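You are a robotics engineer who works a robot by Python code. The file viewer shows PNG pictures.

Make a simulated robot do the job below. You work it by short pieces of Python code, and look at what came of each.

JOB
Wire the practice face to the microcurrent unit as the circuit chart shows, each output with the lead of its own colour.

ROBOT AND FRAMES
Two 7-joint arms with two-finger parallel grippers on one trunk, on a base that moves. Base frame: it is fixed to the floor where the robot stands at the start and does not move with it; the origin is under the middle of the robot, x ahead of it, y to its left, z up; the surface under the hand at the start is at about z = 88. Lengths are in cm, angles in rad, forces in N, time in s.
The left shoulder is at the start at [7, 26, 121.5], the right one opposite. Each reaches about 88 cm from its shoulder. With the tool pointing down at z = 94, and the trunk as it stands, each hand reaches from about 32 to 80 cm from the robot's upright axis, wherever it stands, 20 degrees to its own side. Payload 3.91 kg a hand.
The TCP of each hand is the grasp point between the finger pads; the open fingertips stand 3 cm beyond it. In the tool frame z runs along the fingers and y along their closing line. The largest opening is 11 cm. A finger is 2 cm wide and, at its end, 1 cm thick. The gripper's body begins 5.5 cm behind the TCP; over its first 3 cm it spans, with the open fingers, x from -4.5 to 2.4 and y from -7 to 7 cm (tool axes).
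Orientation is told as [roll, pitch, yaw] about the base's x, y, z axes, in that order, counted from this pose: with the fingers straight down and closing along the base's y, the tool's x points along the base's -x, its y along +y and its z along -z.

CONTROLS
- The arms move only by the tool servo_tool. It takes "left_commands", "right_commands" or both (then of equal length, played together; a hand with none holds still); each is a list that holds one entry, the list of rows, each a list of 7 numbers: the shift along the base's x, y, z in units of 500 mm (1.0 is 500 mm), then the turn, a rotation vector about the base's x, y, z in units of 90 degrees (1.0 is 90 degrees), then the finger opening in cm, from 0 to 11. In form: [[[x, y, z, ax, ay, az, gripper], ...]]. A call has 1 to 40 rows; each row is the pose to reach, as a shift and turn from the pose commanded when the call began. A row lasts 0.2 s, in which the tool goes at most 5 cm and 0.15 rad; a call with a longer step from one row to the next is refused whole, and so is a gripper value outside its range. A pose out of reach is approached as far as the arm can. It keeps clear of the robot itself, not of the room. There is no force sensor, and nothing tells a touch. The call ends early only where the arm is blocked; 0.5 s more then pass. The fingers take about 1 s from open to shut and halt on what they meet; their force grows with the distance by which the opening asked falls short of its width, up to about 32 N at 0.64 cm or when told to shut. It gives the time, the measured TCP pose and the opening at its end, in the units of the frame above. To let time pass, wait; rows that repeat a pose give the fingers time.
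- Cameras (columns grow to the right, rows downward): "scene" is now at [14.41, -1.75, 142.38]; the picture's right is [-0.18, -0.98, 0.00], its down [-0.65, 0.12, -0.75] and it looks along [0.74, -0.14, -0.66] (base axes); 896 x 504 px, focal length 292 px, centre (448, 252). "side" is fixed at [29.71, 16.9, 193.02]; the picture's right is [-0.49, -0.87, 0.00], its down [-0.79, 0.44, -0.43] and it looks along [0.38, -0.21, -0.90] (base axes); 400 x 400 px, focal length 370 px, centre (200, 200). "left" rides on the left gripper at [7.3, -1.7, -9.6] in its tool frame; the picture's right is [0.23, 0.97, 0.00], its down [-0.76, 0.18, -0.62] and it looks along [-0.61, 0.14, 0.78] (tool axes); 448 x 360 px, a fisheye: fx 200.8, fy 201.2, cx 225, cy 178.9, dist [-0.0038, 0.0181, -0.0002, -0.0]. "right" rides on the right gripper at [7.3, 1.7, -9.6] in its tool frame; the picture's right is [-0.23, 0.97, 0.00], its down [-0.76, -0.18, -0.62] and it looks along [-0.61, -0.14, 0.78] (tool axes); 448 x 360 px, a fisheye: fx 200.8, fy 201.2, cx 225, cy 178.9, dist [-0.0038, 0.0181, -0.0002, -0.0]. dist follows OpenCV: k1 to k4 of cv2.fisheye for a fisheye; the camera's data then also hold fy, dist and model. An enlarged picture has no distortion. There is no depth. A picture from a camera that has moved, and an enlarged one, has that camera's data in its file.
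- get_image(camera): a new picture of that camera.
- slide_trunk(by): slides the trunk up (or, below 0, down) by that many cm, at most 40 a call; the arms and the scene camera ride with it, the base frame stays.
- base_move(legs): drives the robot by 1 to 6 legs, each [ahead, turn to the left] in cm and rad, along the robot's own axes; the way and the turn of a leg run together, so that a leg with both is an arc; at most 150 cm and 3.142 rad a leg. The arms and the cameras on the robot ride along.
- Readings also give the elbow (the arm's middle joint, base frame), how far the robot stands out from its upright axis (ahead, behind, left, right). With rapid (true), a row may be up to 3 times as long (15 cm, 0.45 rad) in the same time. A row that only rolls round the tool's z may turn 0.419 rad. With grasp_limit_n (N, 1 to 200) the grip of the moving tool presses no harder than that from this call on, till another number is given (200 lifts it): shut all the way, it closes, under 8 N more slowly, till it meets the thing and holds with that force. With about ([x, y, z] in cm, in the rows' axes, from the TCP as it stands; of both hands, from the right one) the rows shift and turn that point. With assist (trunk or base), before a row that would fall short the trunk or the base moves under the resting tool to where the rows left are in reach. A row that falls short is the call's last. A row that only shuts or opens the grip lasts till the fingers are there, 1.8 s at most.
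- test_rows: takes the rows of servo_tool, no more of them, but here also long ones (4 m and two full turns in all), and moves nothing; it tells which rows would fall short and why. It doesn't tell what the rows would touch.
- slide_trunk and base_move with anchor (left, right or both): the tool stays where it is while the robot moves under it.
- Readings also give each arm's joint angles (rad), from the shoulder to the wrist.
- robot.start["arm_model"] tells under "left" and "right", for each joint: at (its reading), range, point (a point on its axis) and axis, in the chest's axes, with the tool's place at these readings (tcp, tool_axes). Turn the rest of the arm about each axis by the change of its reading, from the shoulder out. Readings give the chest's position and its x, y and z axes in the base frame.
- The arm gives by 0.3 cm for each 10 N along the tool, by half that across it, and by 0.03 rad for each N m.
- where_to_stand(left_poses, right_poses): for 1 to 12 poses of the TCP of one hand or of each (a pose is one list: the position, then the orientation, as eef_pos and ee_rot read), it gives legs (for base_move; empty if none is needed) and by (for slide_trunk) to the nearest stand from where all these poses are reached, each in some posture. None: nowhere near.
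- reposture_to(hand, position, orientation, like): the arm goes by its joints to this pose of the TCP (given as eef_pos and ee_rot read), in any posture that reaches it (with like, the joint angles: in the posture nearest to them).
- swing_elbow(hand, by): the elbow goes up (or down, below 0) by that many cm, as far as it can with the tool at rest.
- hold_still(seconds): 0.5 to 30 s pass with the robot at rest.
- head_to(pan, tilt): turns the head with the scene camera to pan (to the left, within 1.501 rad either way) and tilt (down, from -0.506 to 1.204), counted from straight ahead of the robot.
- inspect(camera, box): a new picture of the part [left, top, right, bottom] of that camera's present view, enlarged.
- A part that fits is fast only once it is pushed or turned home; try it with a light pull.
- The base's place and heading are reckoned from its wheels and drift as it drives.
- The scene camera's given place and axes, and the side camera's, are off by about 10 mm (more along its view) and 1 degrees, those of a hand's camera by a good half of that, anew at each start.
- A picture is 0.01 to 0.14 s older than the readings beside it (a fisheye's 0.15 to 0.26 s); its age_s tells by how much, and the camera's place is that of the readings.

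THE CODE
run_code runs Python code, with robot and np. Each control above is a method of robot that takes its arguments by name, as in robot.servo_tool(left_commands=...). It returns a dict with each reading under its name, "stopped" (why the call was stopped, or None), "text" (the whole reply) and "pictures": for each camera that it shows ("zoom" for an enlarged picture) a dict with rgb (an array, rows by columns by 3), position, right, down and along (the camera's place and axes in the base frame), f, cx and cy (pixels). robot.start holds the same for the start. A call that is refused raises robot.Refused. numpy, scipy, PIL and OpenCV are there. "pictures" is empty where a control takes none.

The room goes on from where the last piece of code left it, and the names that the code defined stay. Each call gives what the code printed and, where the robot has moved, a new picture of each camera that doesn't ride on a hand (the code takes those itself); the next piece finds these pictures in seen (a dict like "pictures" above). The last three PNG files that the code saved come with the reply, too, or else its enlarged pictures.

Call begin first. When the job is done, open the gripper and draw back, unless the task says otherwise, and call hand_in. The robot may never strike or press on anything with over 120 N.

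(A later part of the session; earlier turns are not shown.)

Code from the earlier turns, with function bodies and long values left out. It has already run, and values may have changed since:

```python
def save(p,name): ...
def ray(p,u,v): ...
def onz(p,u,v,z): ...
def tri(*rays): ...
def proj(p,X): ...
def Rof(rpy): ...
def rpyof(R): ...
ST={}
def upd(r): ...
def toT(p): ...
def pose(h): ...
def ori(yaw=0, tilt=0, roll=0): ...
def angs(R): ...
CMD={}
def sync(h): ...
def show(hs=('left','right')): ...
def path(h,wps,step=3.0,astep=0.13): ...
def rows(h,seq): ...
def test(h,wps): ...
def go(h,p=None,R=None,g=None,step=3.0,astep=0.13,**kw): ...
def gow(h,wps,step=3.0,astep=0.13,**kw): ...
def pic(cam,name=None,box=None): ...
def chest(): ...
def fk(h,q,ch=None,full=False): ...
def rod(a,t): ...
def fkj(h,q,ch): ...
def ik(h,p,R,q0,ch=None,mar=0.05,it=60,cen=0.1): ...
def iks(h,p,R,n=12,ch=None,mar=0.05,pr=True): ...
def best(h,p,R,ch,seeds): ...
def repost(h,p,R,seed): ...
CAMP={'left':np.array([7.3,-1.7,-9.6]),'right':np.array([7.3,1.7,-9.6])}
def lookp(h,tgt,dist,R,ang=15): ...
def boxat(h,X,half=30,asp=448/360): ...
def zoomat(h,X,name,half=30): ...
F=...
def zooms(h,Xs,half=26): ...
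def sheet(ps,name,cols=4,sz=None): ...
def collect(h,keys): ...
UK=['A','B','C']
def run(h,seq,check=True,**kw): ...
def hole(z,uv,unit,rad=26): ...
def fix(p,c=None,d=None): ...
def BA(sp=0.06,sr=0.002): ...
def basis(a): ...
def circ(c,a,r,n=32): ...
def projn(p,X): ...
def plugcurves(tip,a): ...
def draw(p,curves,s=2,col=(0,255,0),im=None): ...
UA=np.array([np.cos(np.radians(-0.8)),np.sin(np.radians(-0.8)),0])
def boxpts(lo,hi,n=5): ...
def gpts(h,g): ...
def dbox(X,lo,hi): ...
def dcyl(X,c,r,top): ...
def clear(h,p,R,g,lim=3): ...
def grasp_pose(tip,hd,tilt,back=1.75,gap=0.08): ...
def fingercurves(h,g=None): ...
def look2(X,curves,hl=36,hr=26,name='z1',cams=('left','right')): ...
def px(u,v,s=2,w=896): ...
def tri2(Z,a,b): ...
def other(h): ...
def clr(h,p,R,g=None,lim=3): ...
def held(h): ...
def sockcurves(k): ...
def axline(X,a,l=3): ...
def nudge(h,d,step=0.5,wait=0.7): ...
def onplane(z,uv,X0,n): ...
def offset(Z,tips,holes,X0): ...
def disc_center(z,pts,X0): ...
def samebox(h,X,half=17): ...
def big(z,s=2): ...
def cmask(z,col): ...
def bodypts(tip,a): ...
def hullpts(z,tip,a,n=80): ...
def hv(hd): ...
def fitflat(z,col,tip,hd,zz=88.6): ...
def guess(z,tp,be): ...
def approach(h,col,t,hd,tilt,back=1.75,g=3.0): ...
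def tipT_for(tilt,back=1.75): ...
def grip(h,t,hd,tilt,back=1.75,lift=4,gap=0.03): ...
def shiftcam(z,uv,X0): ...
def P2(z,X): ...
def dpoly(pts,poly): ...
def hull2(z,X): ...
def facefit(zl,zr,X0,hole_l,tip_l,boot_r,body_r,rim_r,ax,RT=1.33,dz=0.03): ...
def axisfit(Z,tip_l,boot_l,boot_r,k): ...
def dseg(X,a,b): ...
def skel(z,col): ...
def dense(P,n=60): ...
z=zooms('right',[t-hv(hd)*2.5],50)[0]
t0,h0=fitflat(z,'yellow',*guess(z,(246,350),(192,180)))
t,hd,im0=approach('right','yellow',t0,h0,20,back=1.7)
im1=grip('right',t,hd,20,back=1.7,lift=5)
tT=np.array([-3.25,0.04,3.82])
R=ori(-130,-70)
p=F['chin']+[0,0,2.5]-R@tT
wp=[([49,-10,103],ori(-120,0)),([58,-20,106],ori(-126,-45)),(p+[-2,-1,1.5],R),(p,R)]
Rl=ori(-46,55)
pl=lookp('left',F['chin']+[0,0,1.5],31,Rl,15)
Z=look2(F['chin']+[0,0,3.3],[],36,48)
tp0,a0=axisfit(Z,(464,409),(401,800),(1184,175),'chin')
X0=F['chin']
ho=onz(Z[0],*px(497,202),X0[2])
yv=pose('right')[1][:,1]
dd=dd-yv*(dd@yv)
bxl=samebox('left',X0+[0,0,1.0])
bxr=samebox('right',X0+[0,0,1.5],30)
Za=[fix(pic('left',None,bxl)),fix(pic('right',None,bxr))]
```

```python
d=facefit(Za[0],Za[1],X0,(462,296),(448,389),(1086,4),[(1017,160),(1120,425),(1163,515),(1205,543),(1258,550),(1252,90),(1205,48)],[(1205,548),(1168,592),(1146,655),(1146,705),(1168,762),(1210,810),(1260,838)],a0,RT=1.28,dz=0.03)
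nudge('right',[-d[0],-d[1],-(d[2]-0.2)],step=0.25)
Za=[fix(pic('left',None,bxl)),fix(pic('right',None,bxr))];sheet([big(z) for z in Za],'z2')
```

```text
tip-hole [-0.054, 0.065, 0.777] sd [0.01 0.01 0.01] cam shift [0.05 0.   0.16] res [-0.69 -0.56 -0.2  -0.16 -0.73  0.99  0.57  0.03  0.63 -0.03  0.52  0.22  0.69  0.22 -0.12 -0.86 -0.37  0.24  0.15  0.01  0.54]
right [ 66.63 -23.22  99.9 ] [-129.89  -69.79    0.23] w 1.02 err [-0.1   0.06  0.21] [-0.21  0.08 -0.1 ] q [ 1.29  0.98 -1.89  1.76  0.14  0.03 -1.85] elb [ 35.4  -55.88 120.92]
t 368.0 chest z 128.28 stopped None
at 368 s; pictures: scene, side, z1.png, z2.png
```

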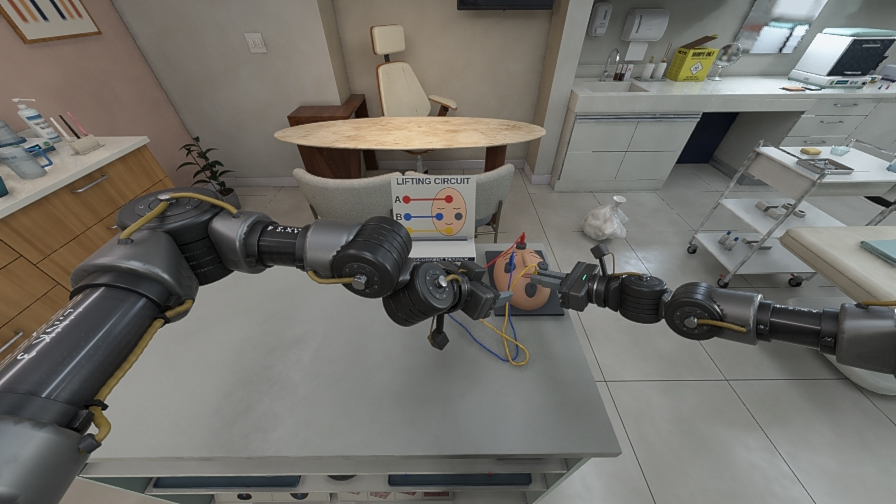

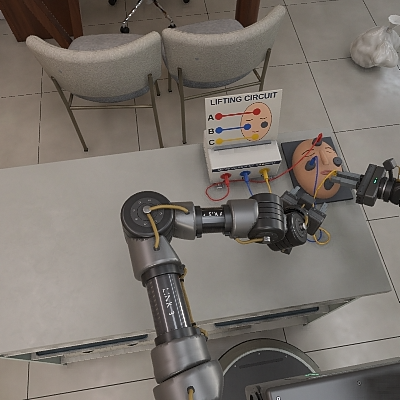

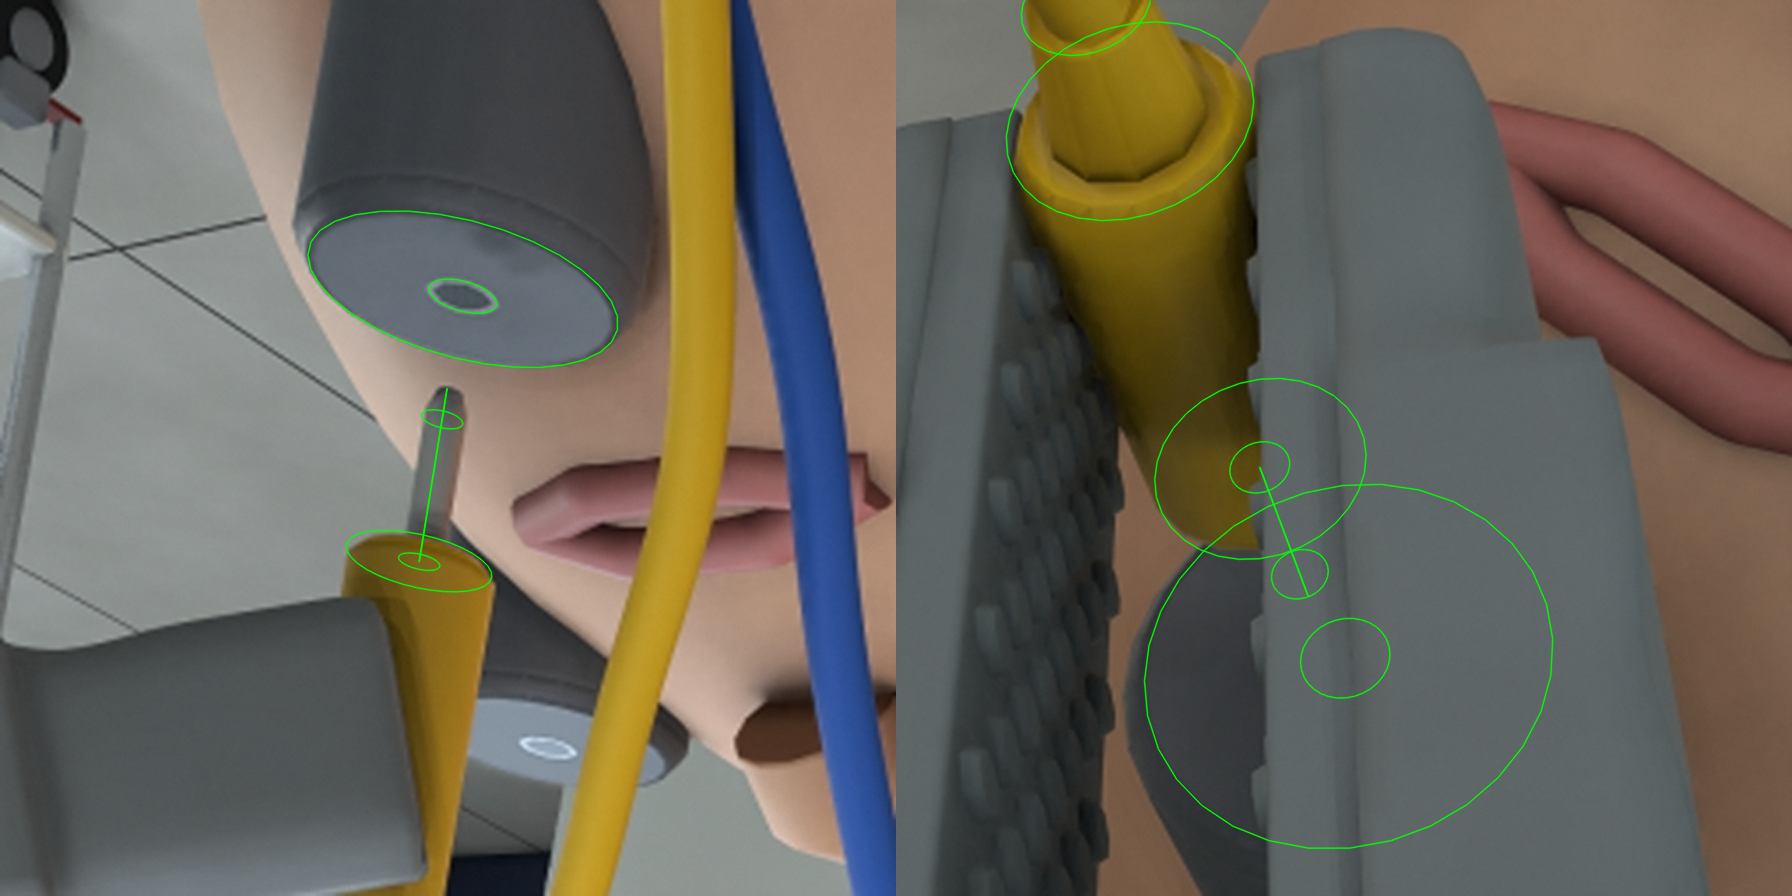

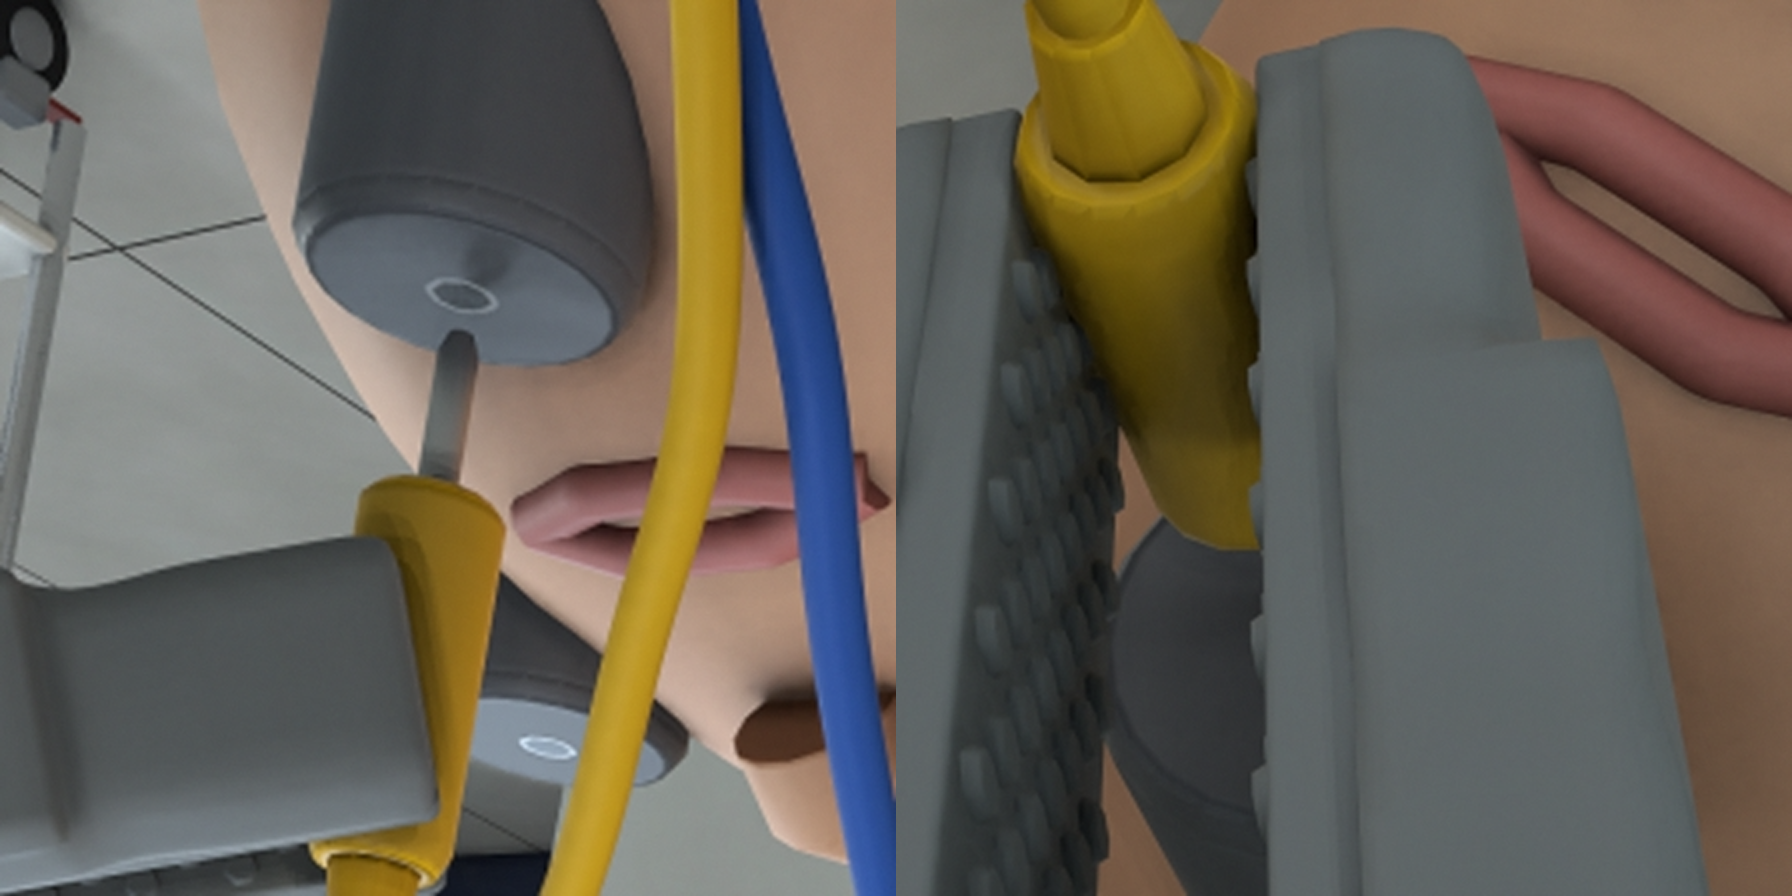

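```python
d=facefit(Za[0],Za[1],X0,(461,295),(461,331),(1086,4),[(1017,160),(1120,425),(1163,515),(1205,543),(1258,550),(1252,90),(1205,48)],[(1165,525),(1135,565),(1116,625),(1117,680),(1143,740),(1190,785),(1248,808)],a0,RT=1.28,dz=0.03)
nudge('right',[-d[0]*0.8,-d[1]*0.8,0],wait=0.5)
nudge('right',[0,0,-(d[2]+0.62)],step=0.12)
Za=[fix(pic('left',None,bxl)),fix(pic('right',None,bxr))];sheet([big(z) for z in Za],'z1')
```

```text
tip-hole [0.016, 0.033, 0.277] sd [0.01 0.01 0.01] cam shift [-0.05 -0.08  0.2 ] res [-0.94 -0.74 -0.32 -0.11 -0.72  1.13  0.75  0.21  0.78  0.09  0.57  0.05  0.52  0.01 -0.11 -0.3  -0.25 -0.72 -0.16 -0.27  0.68]
right [ 66.66 -23.25  99.87] [-129.89  -69.79    0.23] w 1.02 err [-0.05  0.05  0.18] [-0.21  0.08 -0.1 ] q [ 1.29  0.98 -1.89  1.76  0.14  0.04 -1.85] elb [ 35.4  -55.88 120.92]
t 368.7 chest z 128.28 stopped None
right [ 66.75 -23.25  99.01] [-130.    -70.13   -0.06] w 1.02 err [0.03 0.05 0.21] [ 0.11 -0.07  0.05] q [ 1.27  0.97 -1.89  1.74  0.16  0.05 -1.86] elb [ 35.12 -55.81 120.44]
t 371.3 chest z 128.28 stopped None
at 371 s; pictures: scene, side, z1.png
```

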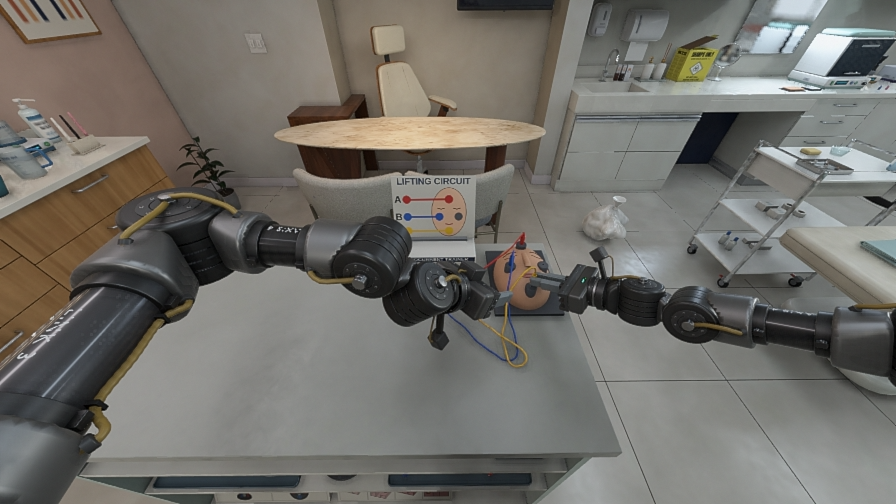

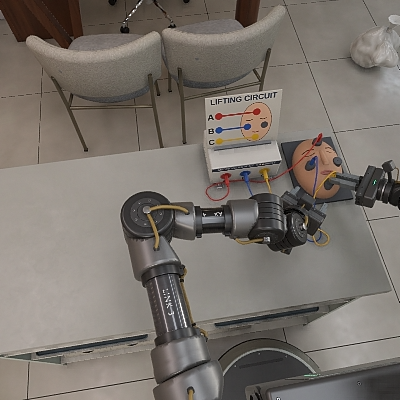

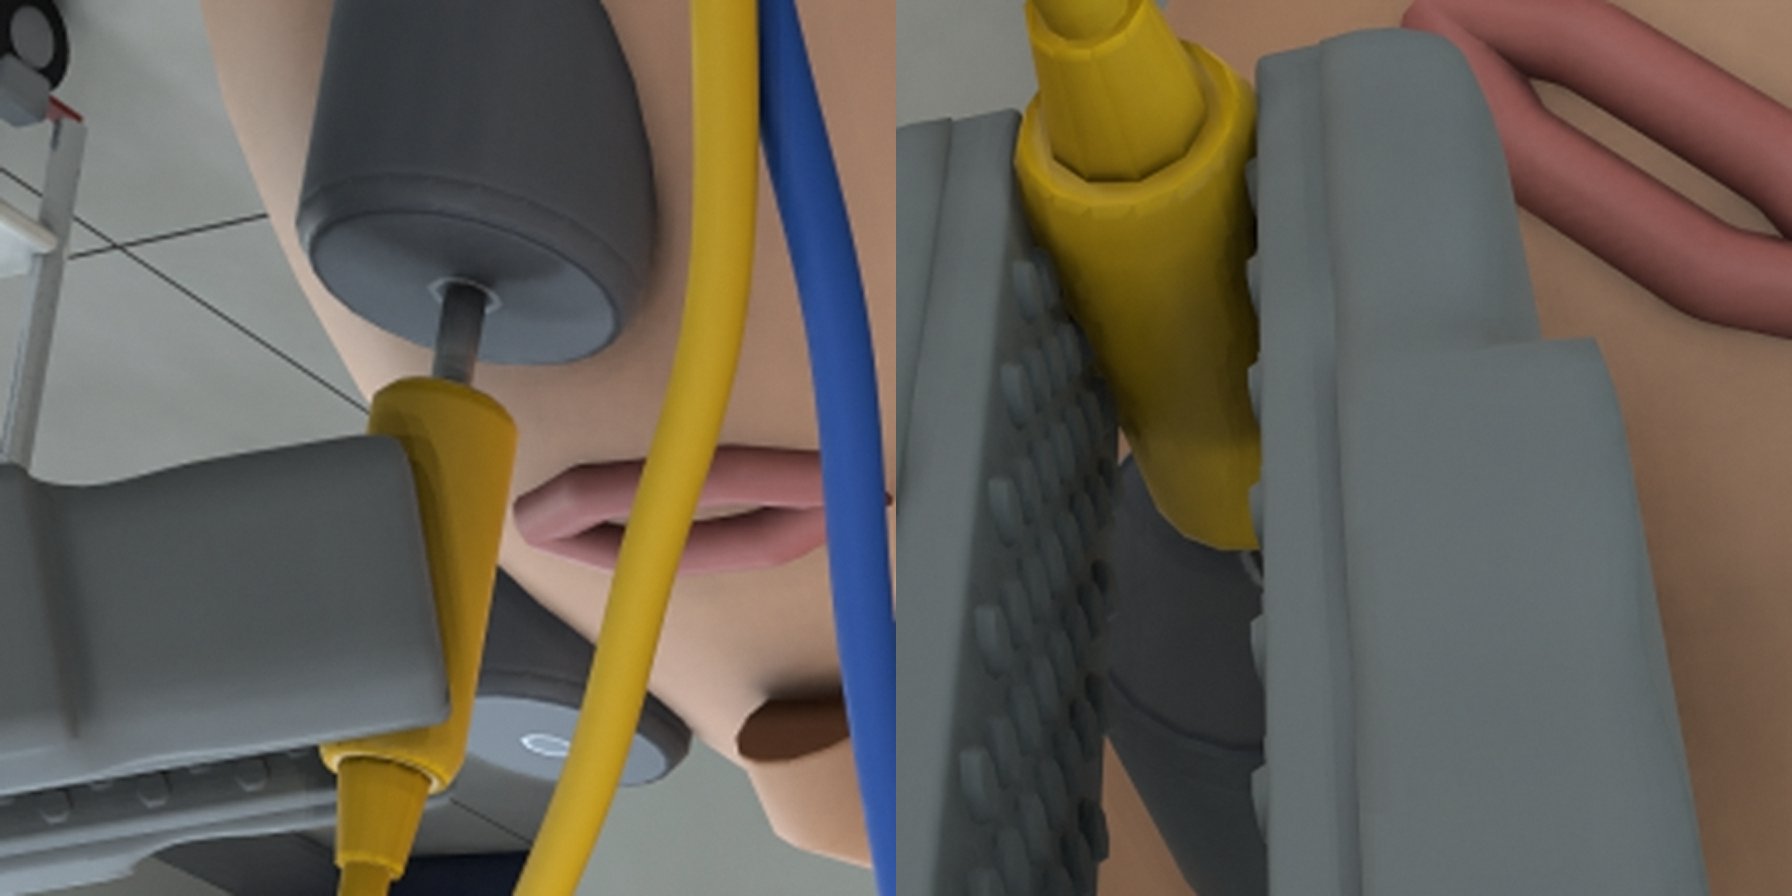

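```python
nudge('right',[0,0,-1.0],step=0.15)
nudge('right',[0,0,-0.2],step=0.1)
nudge('right',[0,0,-0.15],step=0.1)
za=pic('left',None,bxl)
nudge('right',[0,0,-0.13],step=0.1)
zb=pic('left',None,bxl);sheet([big(za),big(zb)],'z1')
```

```text
right [ 66.68 -23.38  98.42] [-129.77  -70.53    0.23] w 1.02 err [-0.04 -0.08  0.62] [ 0.36 -0.4   0.01] q [ 1.25  0.96 -1.88  1.72  0.18  0.06 -1.87] elb [ 35.46 -55.32 119.76]
t 373.5 chest z 128.29 stopped None
right [ 66.65 -23.2   98.07] [-129.77  -70.47    0.34] w 1.02 err [-0.07  0.1   0.47] [ 0.29 -0.39 -0.1 ] q [ 1.24  0.96 -1.88  1.72  0.18  0.06 -1.87] elb [ 35.36 -55.36 119.59]
t 375.1 chest z 128.27 stopped None
right [ 66.65 -23.21  98.06] [-129.72  -70.59    0.46] w 1.02 err [-0.07  0.09  0.61] [ 0.35 -0.5  -0.15] q [ 1.24  0.96 -1.88  1.72  0.19  0.06 -1.87] elb [ 35.16 -55.24 119.89]
t 376.2 chest z 128.27 stopped None
right [ 66.64 -23.22  98.05] [-129.66  -70.76    0.46] w 1.02 err [-0.08  0.09  0.73] [ 0.49 -0.61 -0.09] q [ 1.24  0.96 -1.88  1.71  0.19  0.06 -1.88] elb [ 35.16 -55.24 119.89]
t 377.4 chest z 128.27 stopped None
at 377 s; pictures: scene, side, z1.png
```

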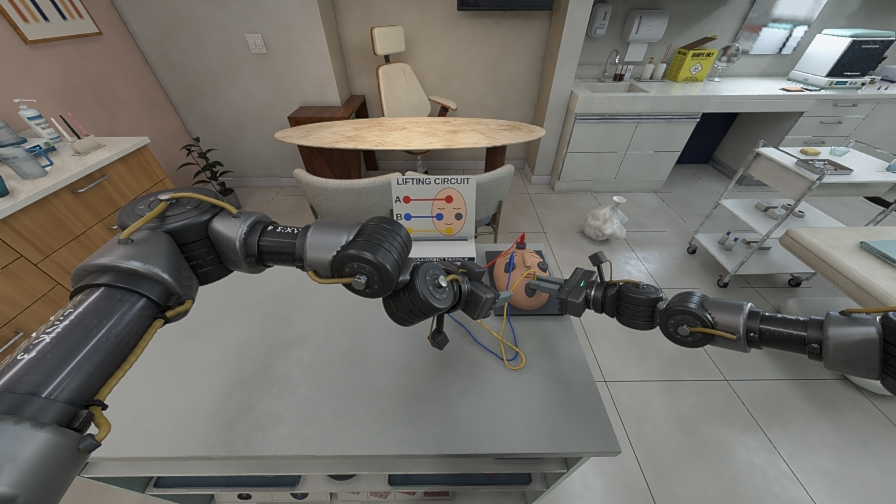

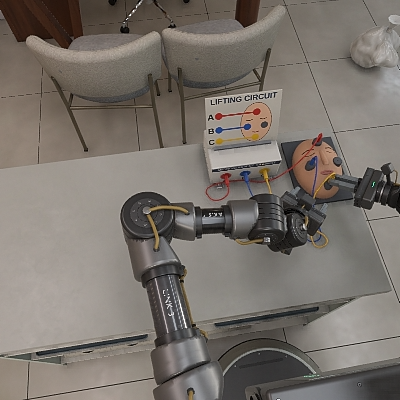

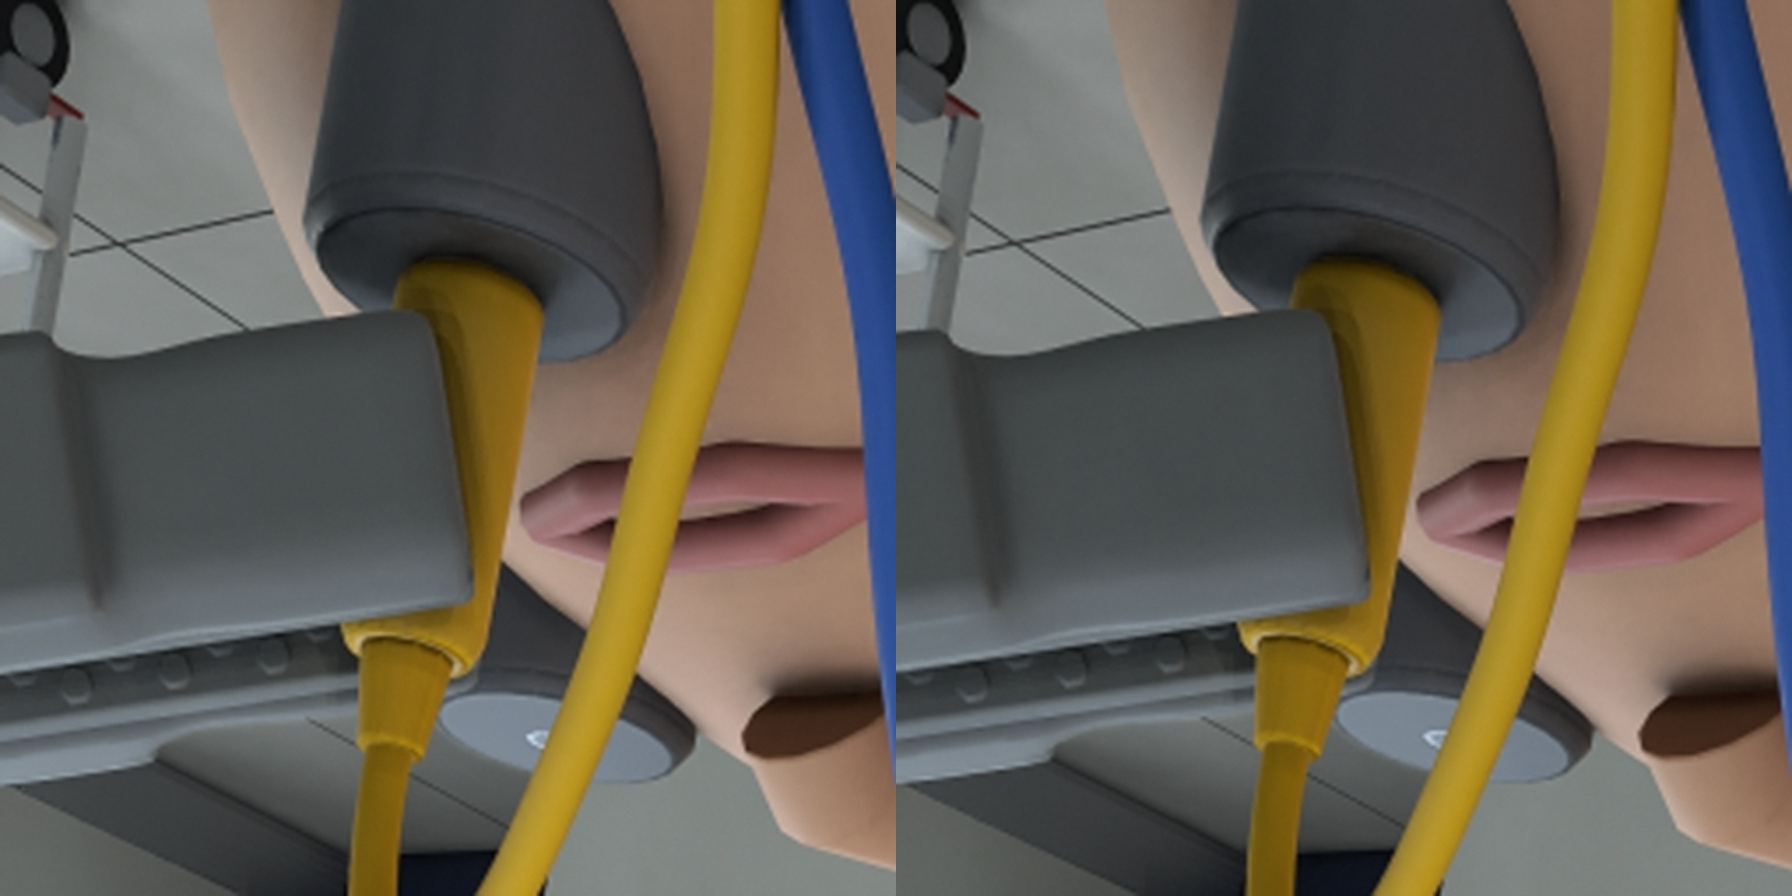

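```python
nudge('right',[0,0,0.55],step=0.15,wait=0.5)
go('right',g=2.6)
p,R=CMD['right'];go('right',p-R[:,2]*3+[0,0,0.2],step=0.6);go('right',p-R[:,2]*8+[0,-2,2],step=1.2);upd(robot.hold_still(seconds=0.8))
zb=pic('left',None,bxl)
zr=zooms('right',[F['chin']+[4,2,4]],70)[0]
gow('left',[([54,4,113],None),([56,24,114],ori(-55,30))]);upd(robot.hold_still(seconds=1))
sheet([big(zb),big(zr)],'z1');show()
s=pic('scene','z2',[370,170,580,380])
```

```text
right [ 66.67 -23.2   98.08] [-130.06  -70.19    0.  ] w 1.02 err [-0.05  0.11  0.21] [ 0.14 -0.12 -0.06] q [ 1.25  0.96 -1.88  1.72  0.18  0.06 -1.87] elb [ 35.38 -55.44 119.71]
t 379.0 chest z 128.29 stopped None
left [ 56.11  23.93 114.24] [-54.77  29.85  -0.06] w 7.02 err [ 0.11 -0.07  0.24] [0.09 0.13 0.2 ] q [ 1.87  0.95 -1.66  2.14 -1.1   0.09  1.88] elb [ 36.3   55.12 135.75]
right [ 61.96 -31.07 102.59] [-130.06  -70.19    0.  ] w 2.61 err [ 0.07 -0.01 -0.01] [ 0.14 -0.12 -0.06] q [ 1.32  1.22 -1.9   1.86  0.11  0.17 -1.89] elb [ 28.08 -60.68 123.66]
t 388.6 chest z 128.65 stopped None
at 389 s; pictures: scene, side, z1.png, z2.png
```

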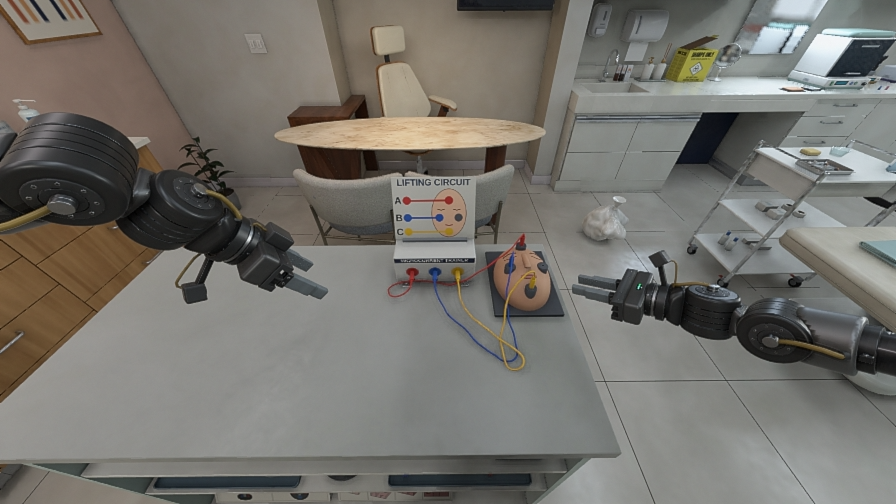

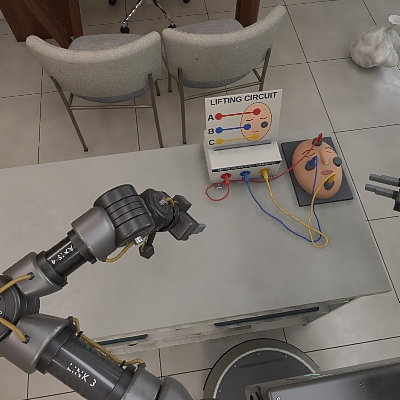

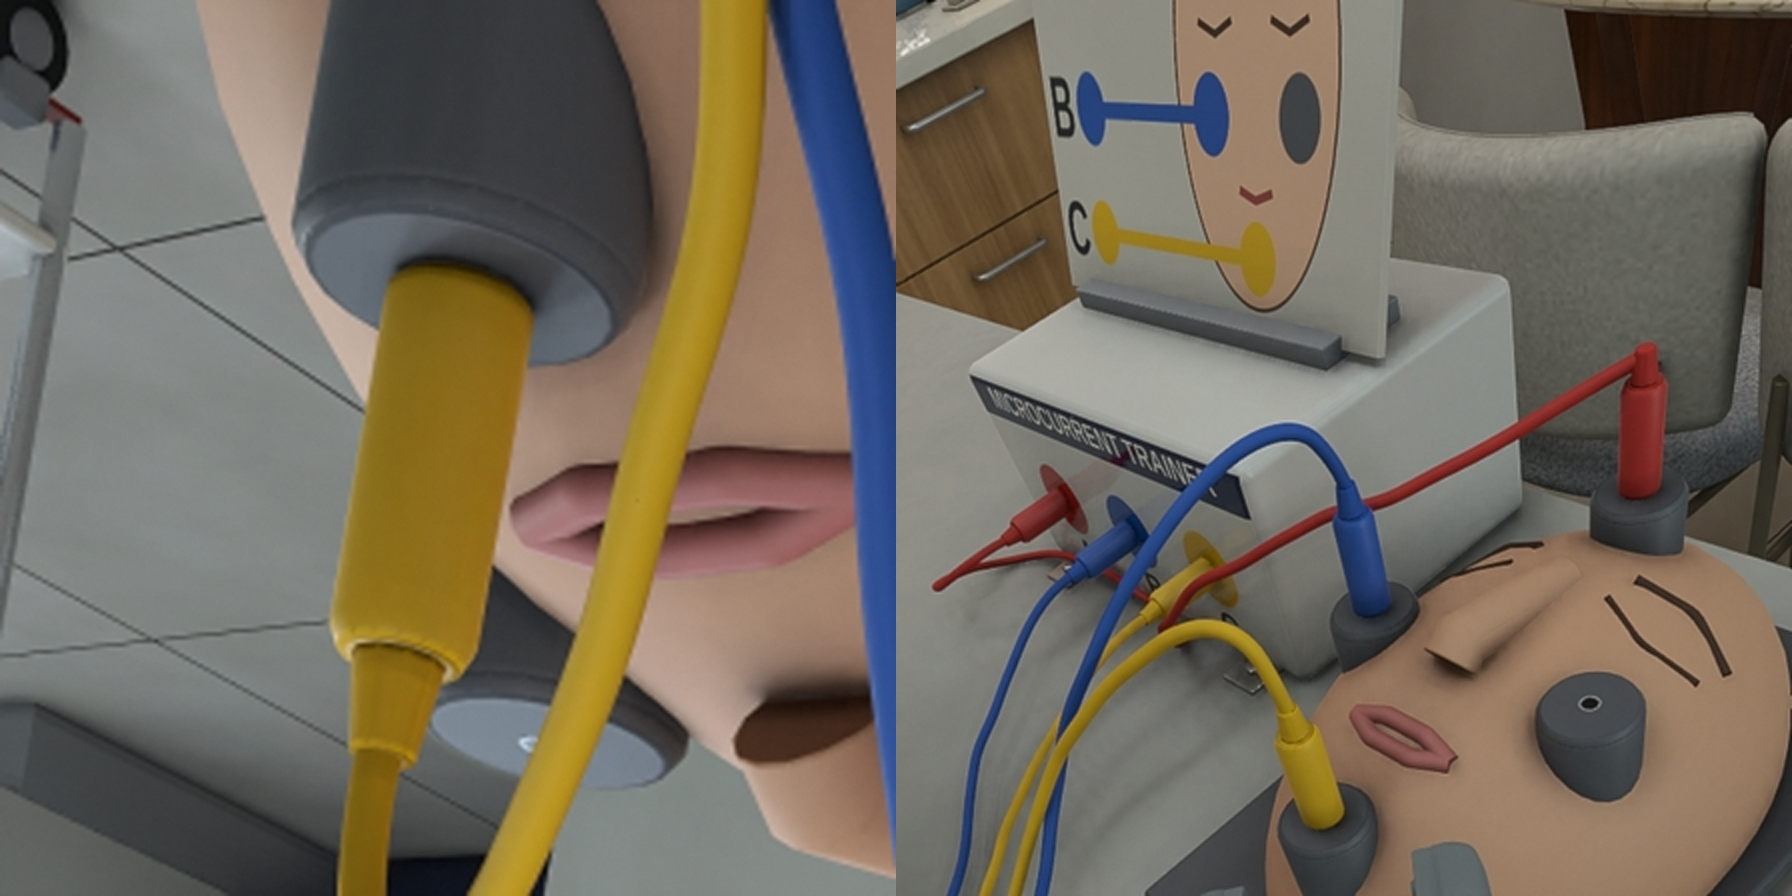

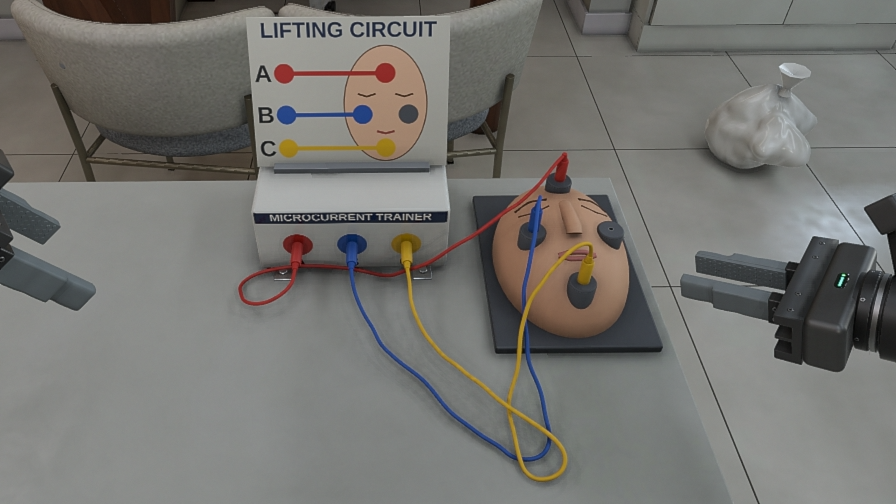

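```python
Rl=ori(-85,35);pl=lookp('left',[76,5,92.3],29,Rl,12);print(pl,pl+Rl@CAMP['left'],clr('left',pl,Rl,7,5));test('left',[(pl,Rl)])
if min(clr('left',pl,Rl,7,5).values(),default=5)>2.5:
    go('left',pl,Rl,step=2.5);upd(robot.hold_still(seconds=3))
    zs=zooms('left',[F[k]-UA*1.2 for k in UK],18)+zooms('right',[F[k]+[0,0,1.2] for k in('fore','cheekL','chin')],18)
    sheet([big(z,1.3) for z in zs],'z1',3)
```

```text
[ 76.85  14.83 108.4 ] [ 74.15  26.13 112.08] {'body-chart': 1.63, 'fing-chart': 0.28}
every row is in reach
at 389 s; pictures: scene, side
```

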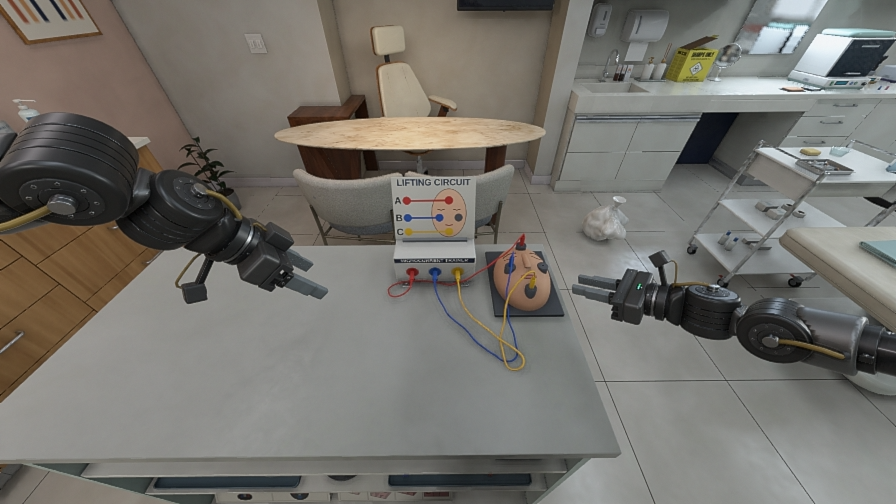

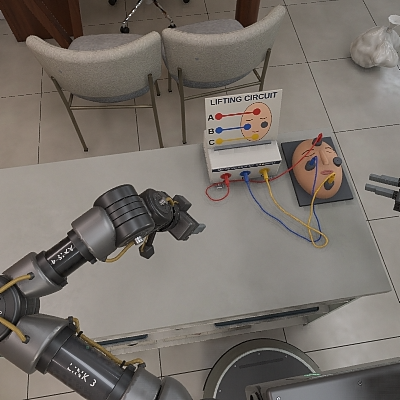

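```python
Rl=ori(-95,42);pl=np.array([73.5,21,105.]);print(pl+Rl@CAMP['left'],clr('left',pl,Rl,7,6));test('left',[(pl,Rl)])
if min(clr('left',pl,Rl,7,6).values(),default=6)>3:
    gow('left',[([66,25,110],Rl),(pl,Rl)],step=2.5);upd(robot.hold_still(seconds=3))
    zs=zooms('left',[F[k]-UA*1.2 for k in UK],18)+zooms('right',[F[k]+[0,0,1.2] for k in('fore','cheekL','chin')],18)
    sheet([big(z,1.3) for z in zs],'z1',3)
```

```text
[ 72.84  32.95 107.25] {}
every row is in reach
at 394 s; pictures: scene, side, z1.png
```

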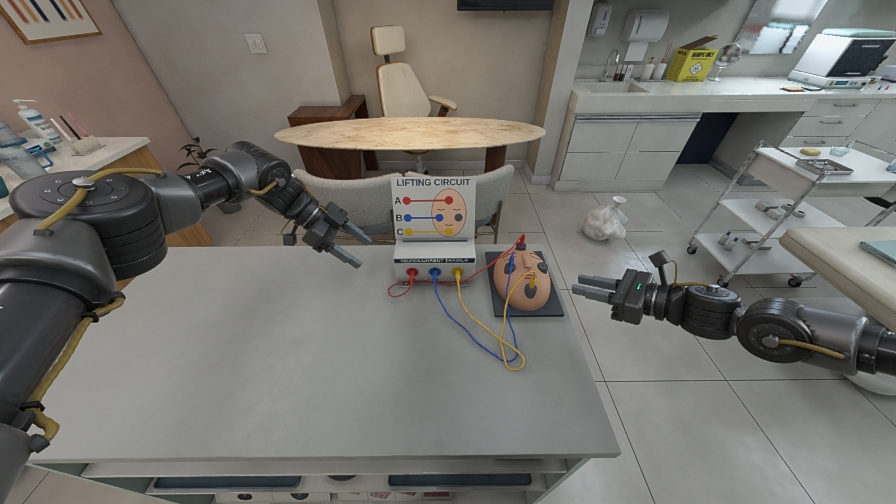

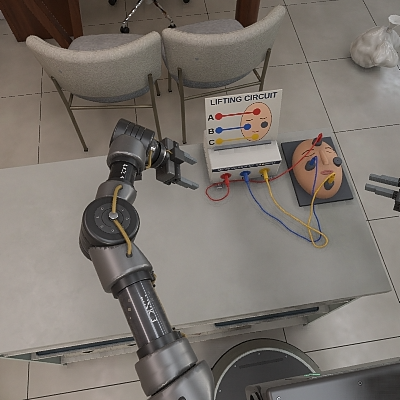

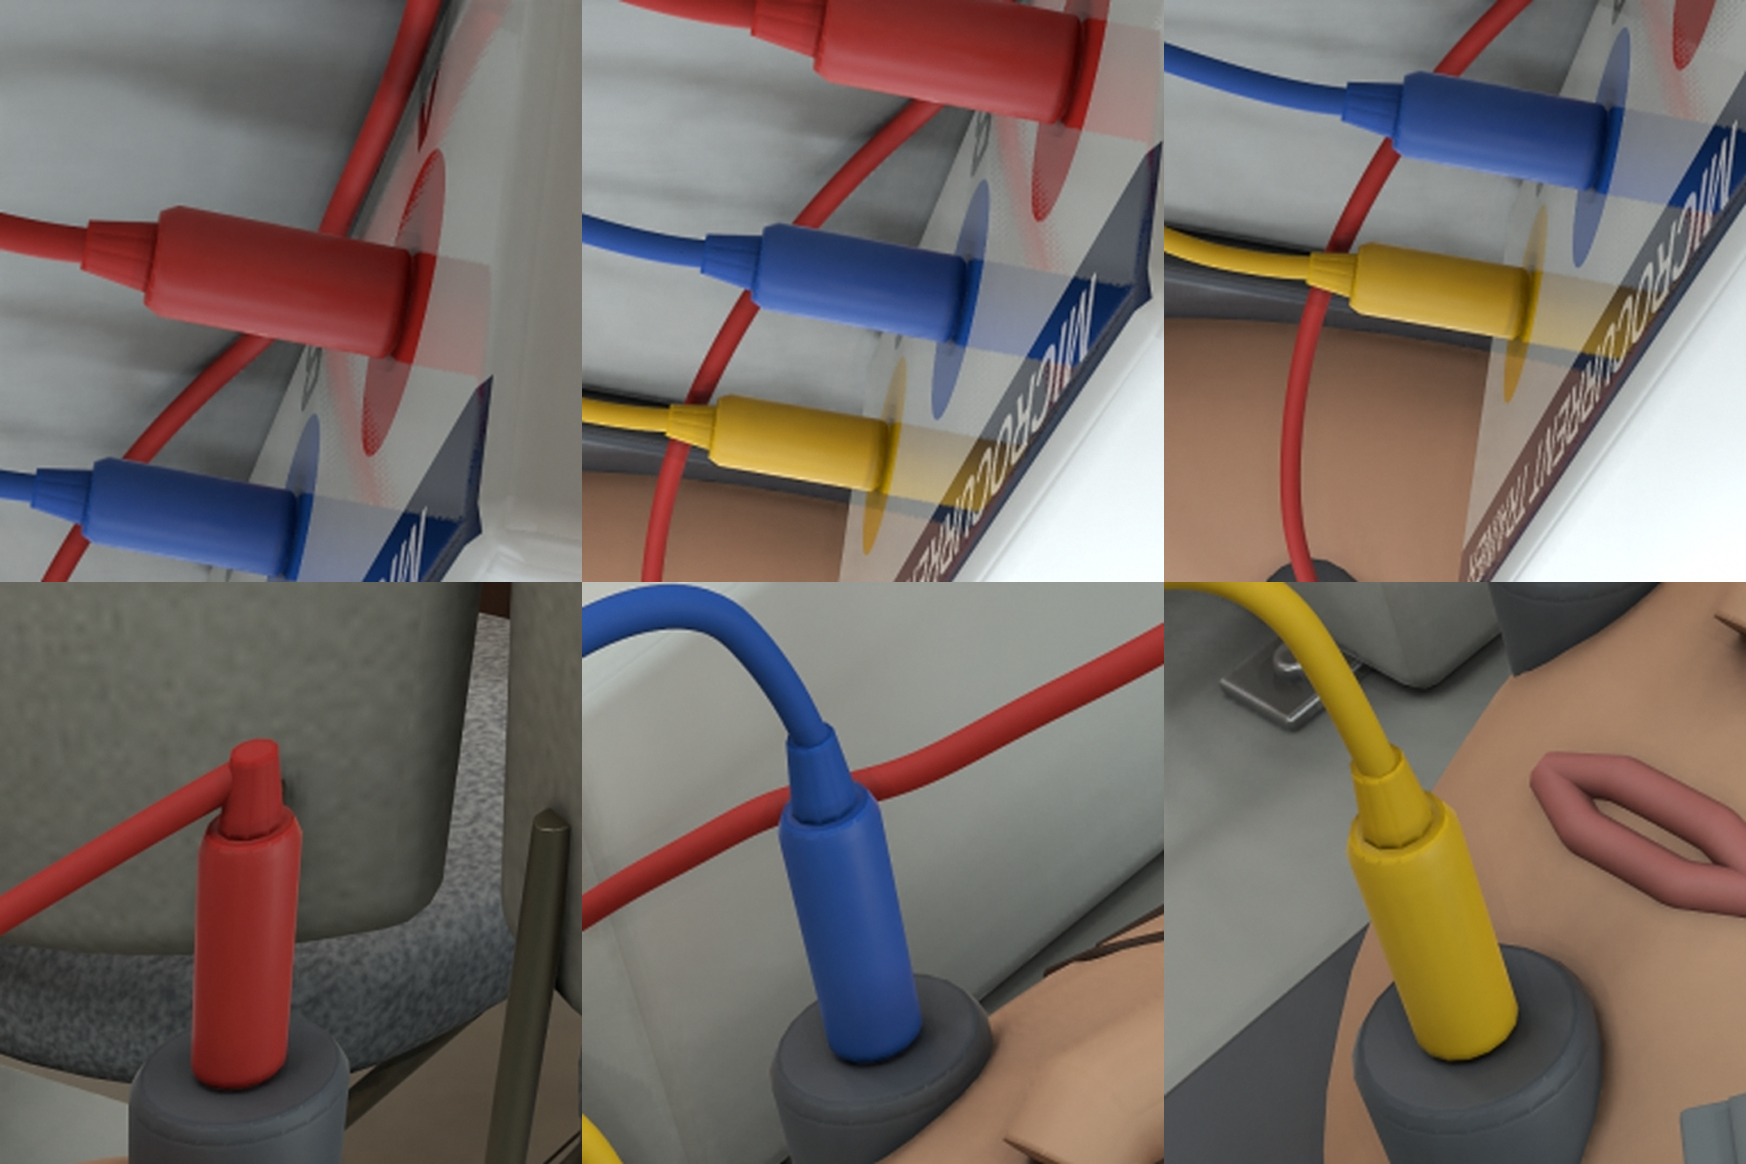

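```python
gow('left',[([64,28,112],None),([52,34,116],ori(-60,15),11)])
gow('right',[([56,-36,114],ori(-115,-35),11)])
upd(robot.hold_still(seconds=5));show()
s=pic('scene','z1',[370,170,580,380])
```

```text
left [ 52.03  34.09 116.  ] [-60.05  15.24   0.  ] w 10.97 err [ 0.03  0.09 -0.  ] [-0.21 -0.12 -0.05] q [ 2.14  1.03 -1.86  2.09 -1.33  0.35  1.63] elb [ 31.71  57.02 139.56]
right [ 55.95 -35.99 114.08] [-115.11  -35.01    0.  ] w 10.97 err [-0.05  0.01  0.08] [ 0.01 -0.   -0.11] q [ 2.    1.22 -1.86  1.94 -1.03  0.39 -1.84] elb [ 27.45 -60.68 134.06]
t 403.5 chest z 128.44 stopped None
at 403 s; pictures: scene, side, z1.png
```

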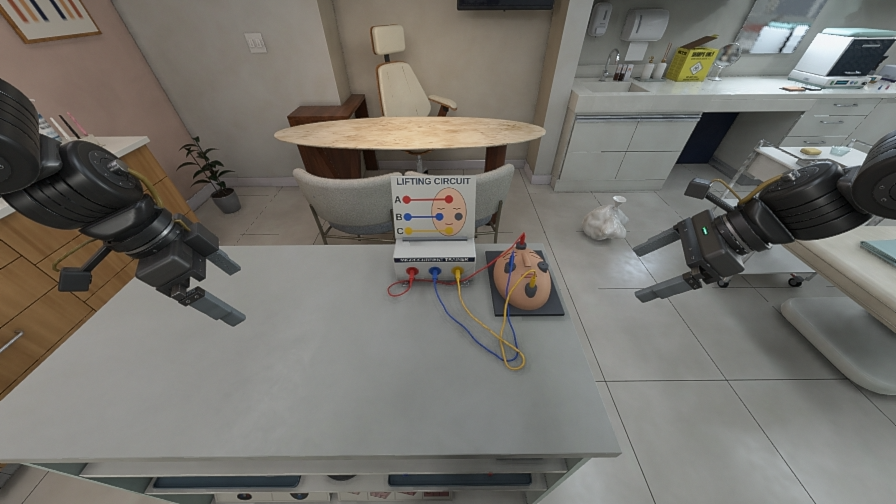

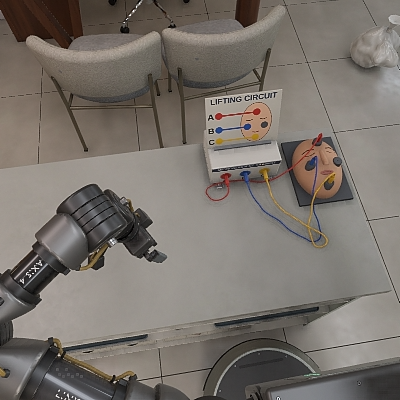

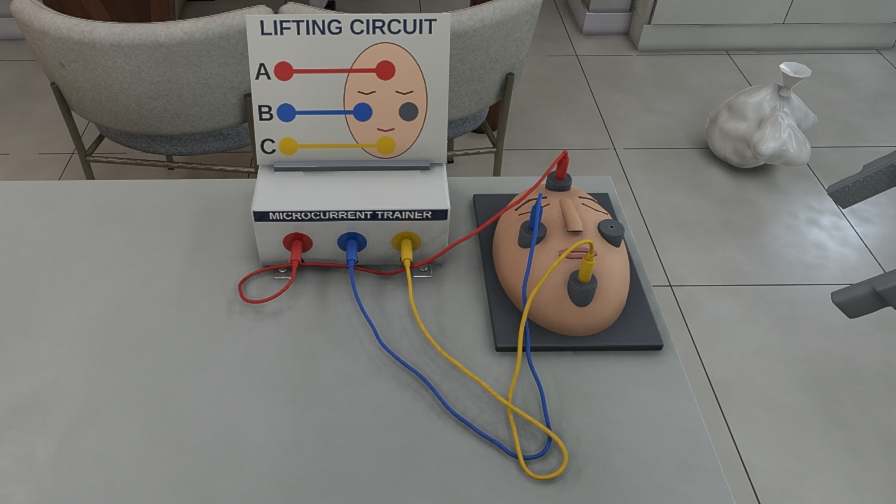

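Request:
hand_in()

```text
Handed in.
```

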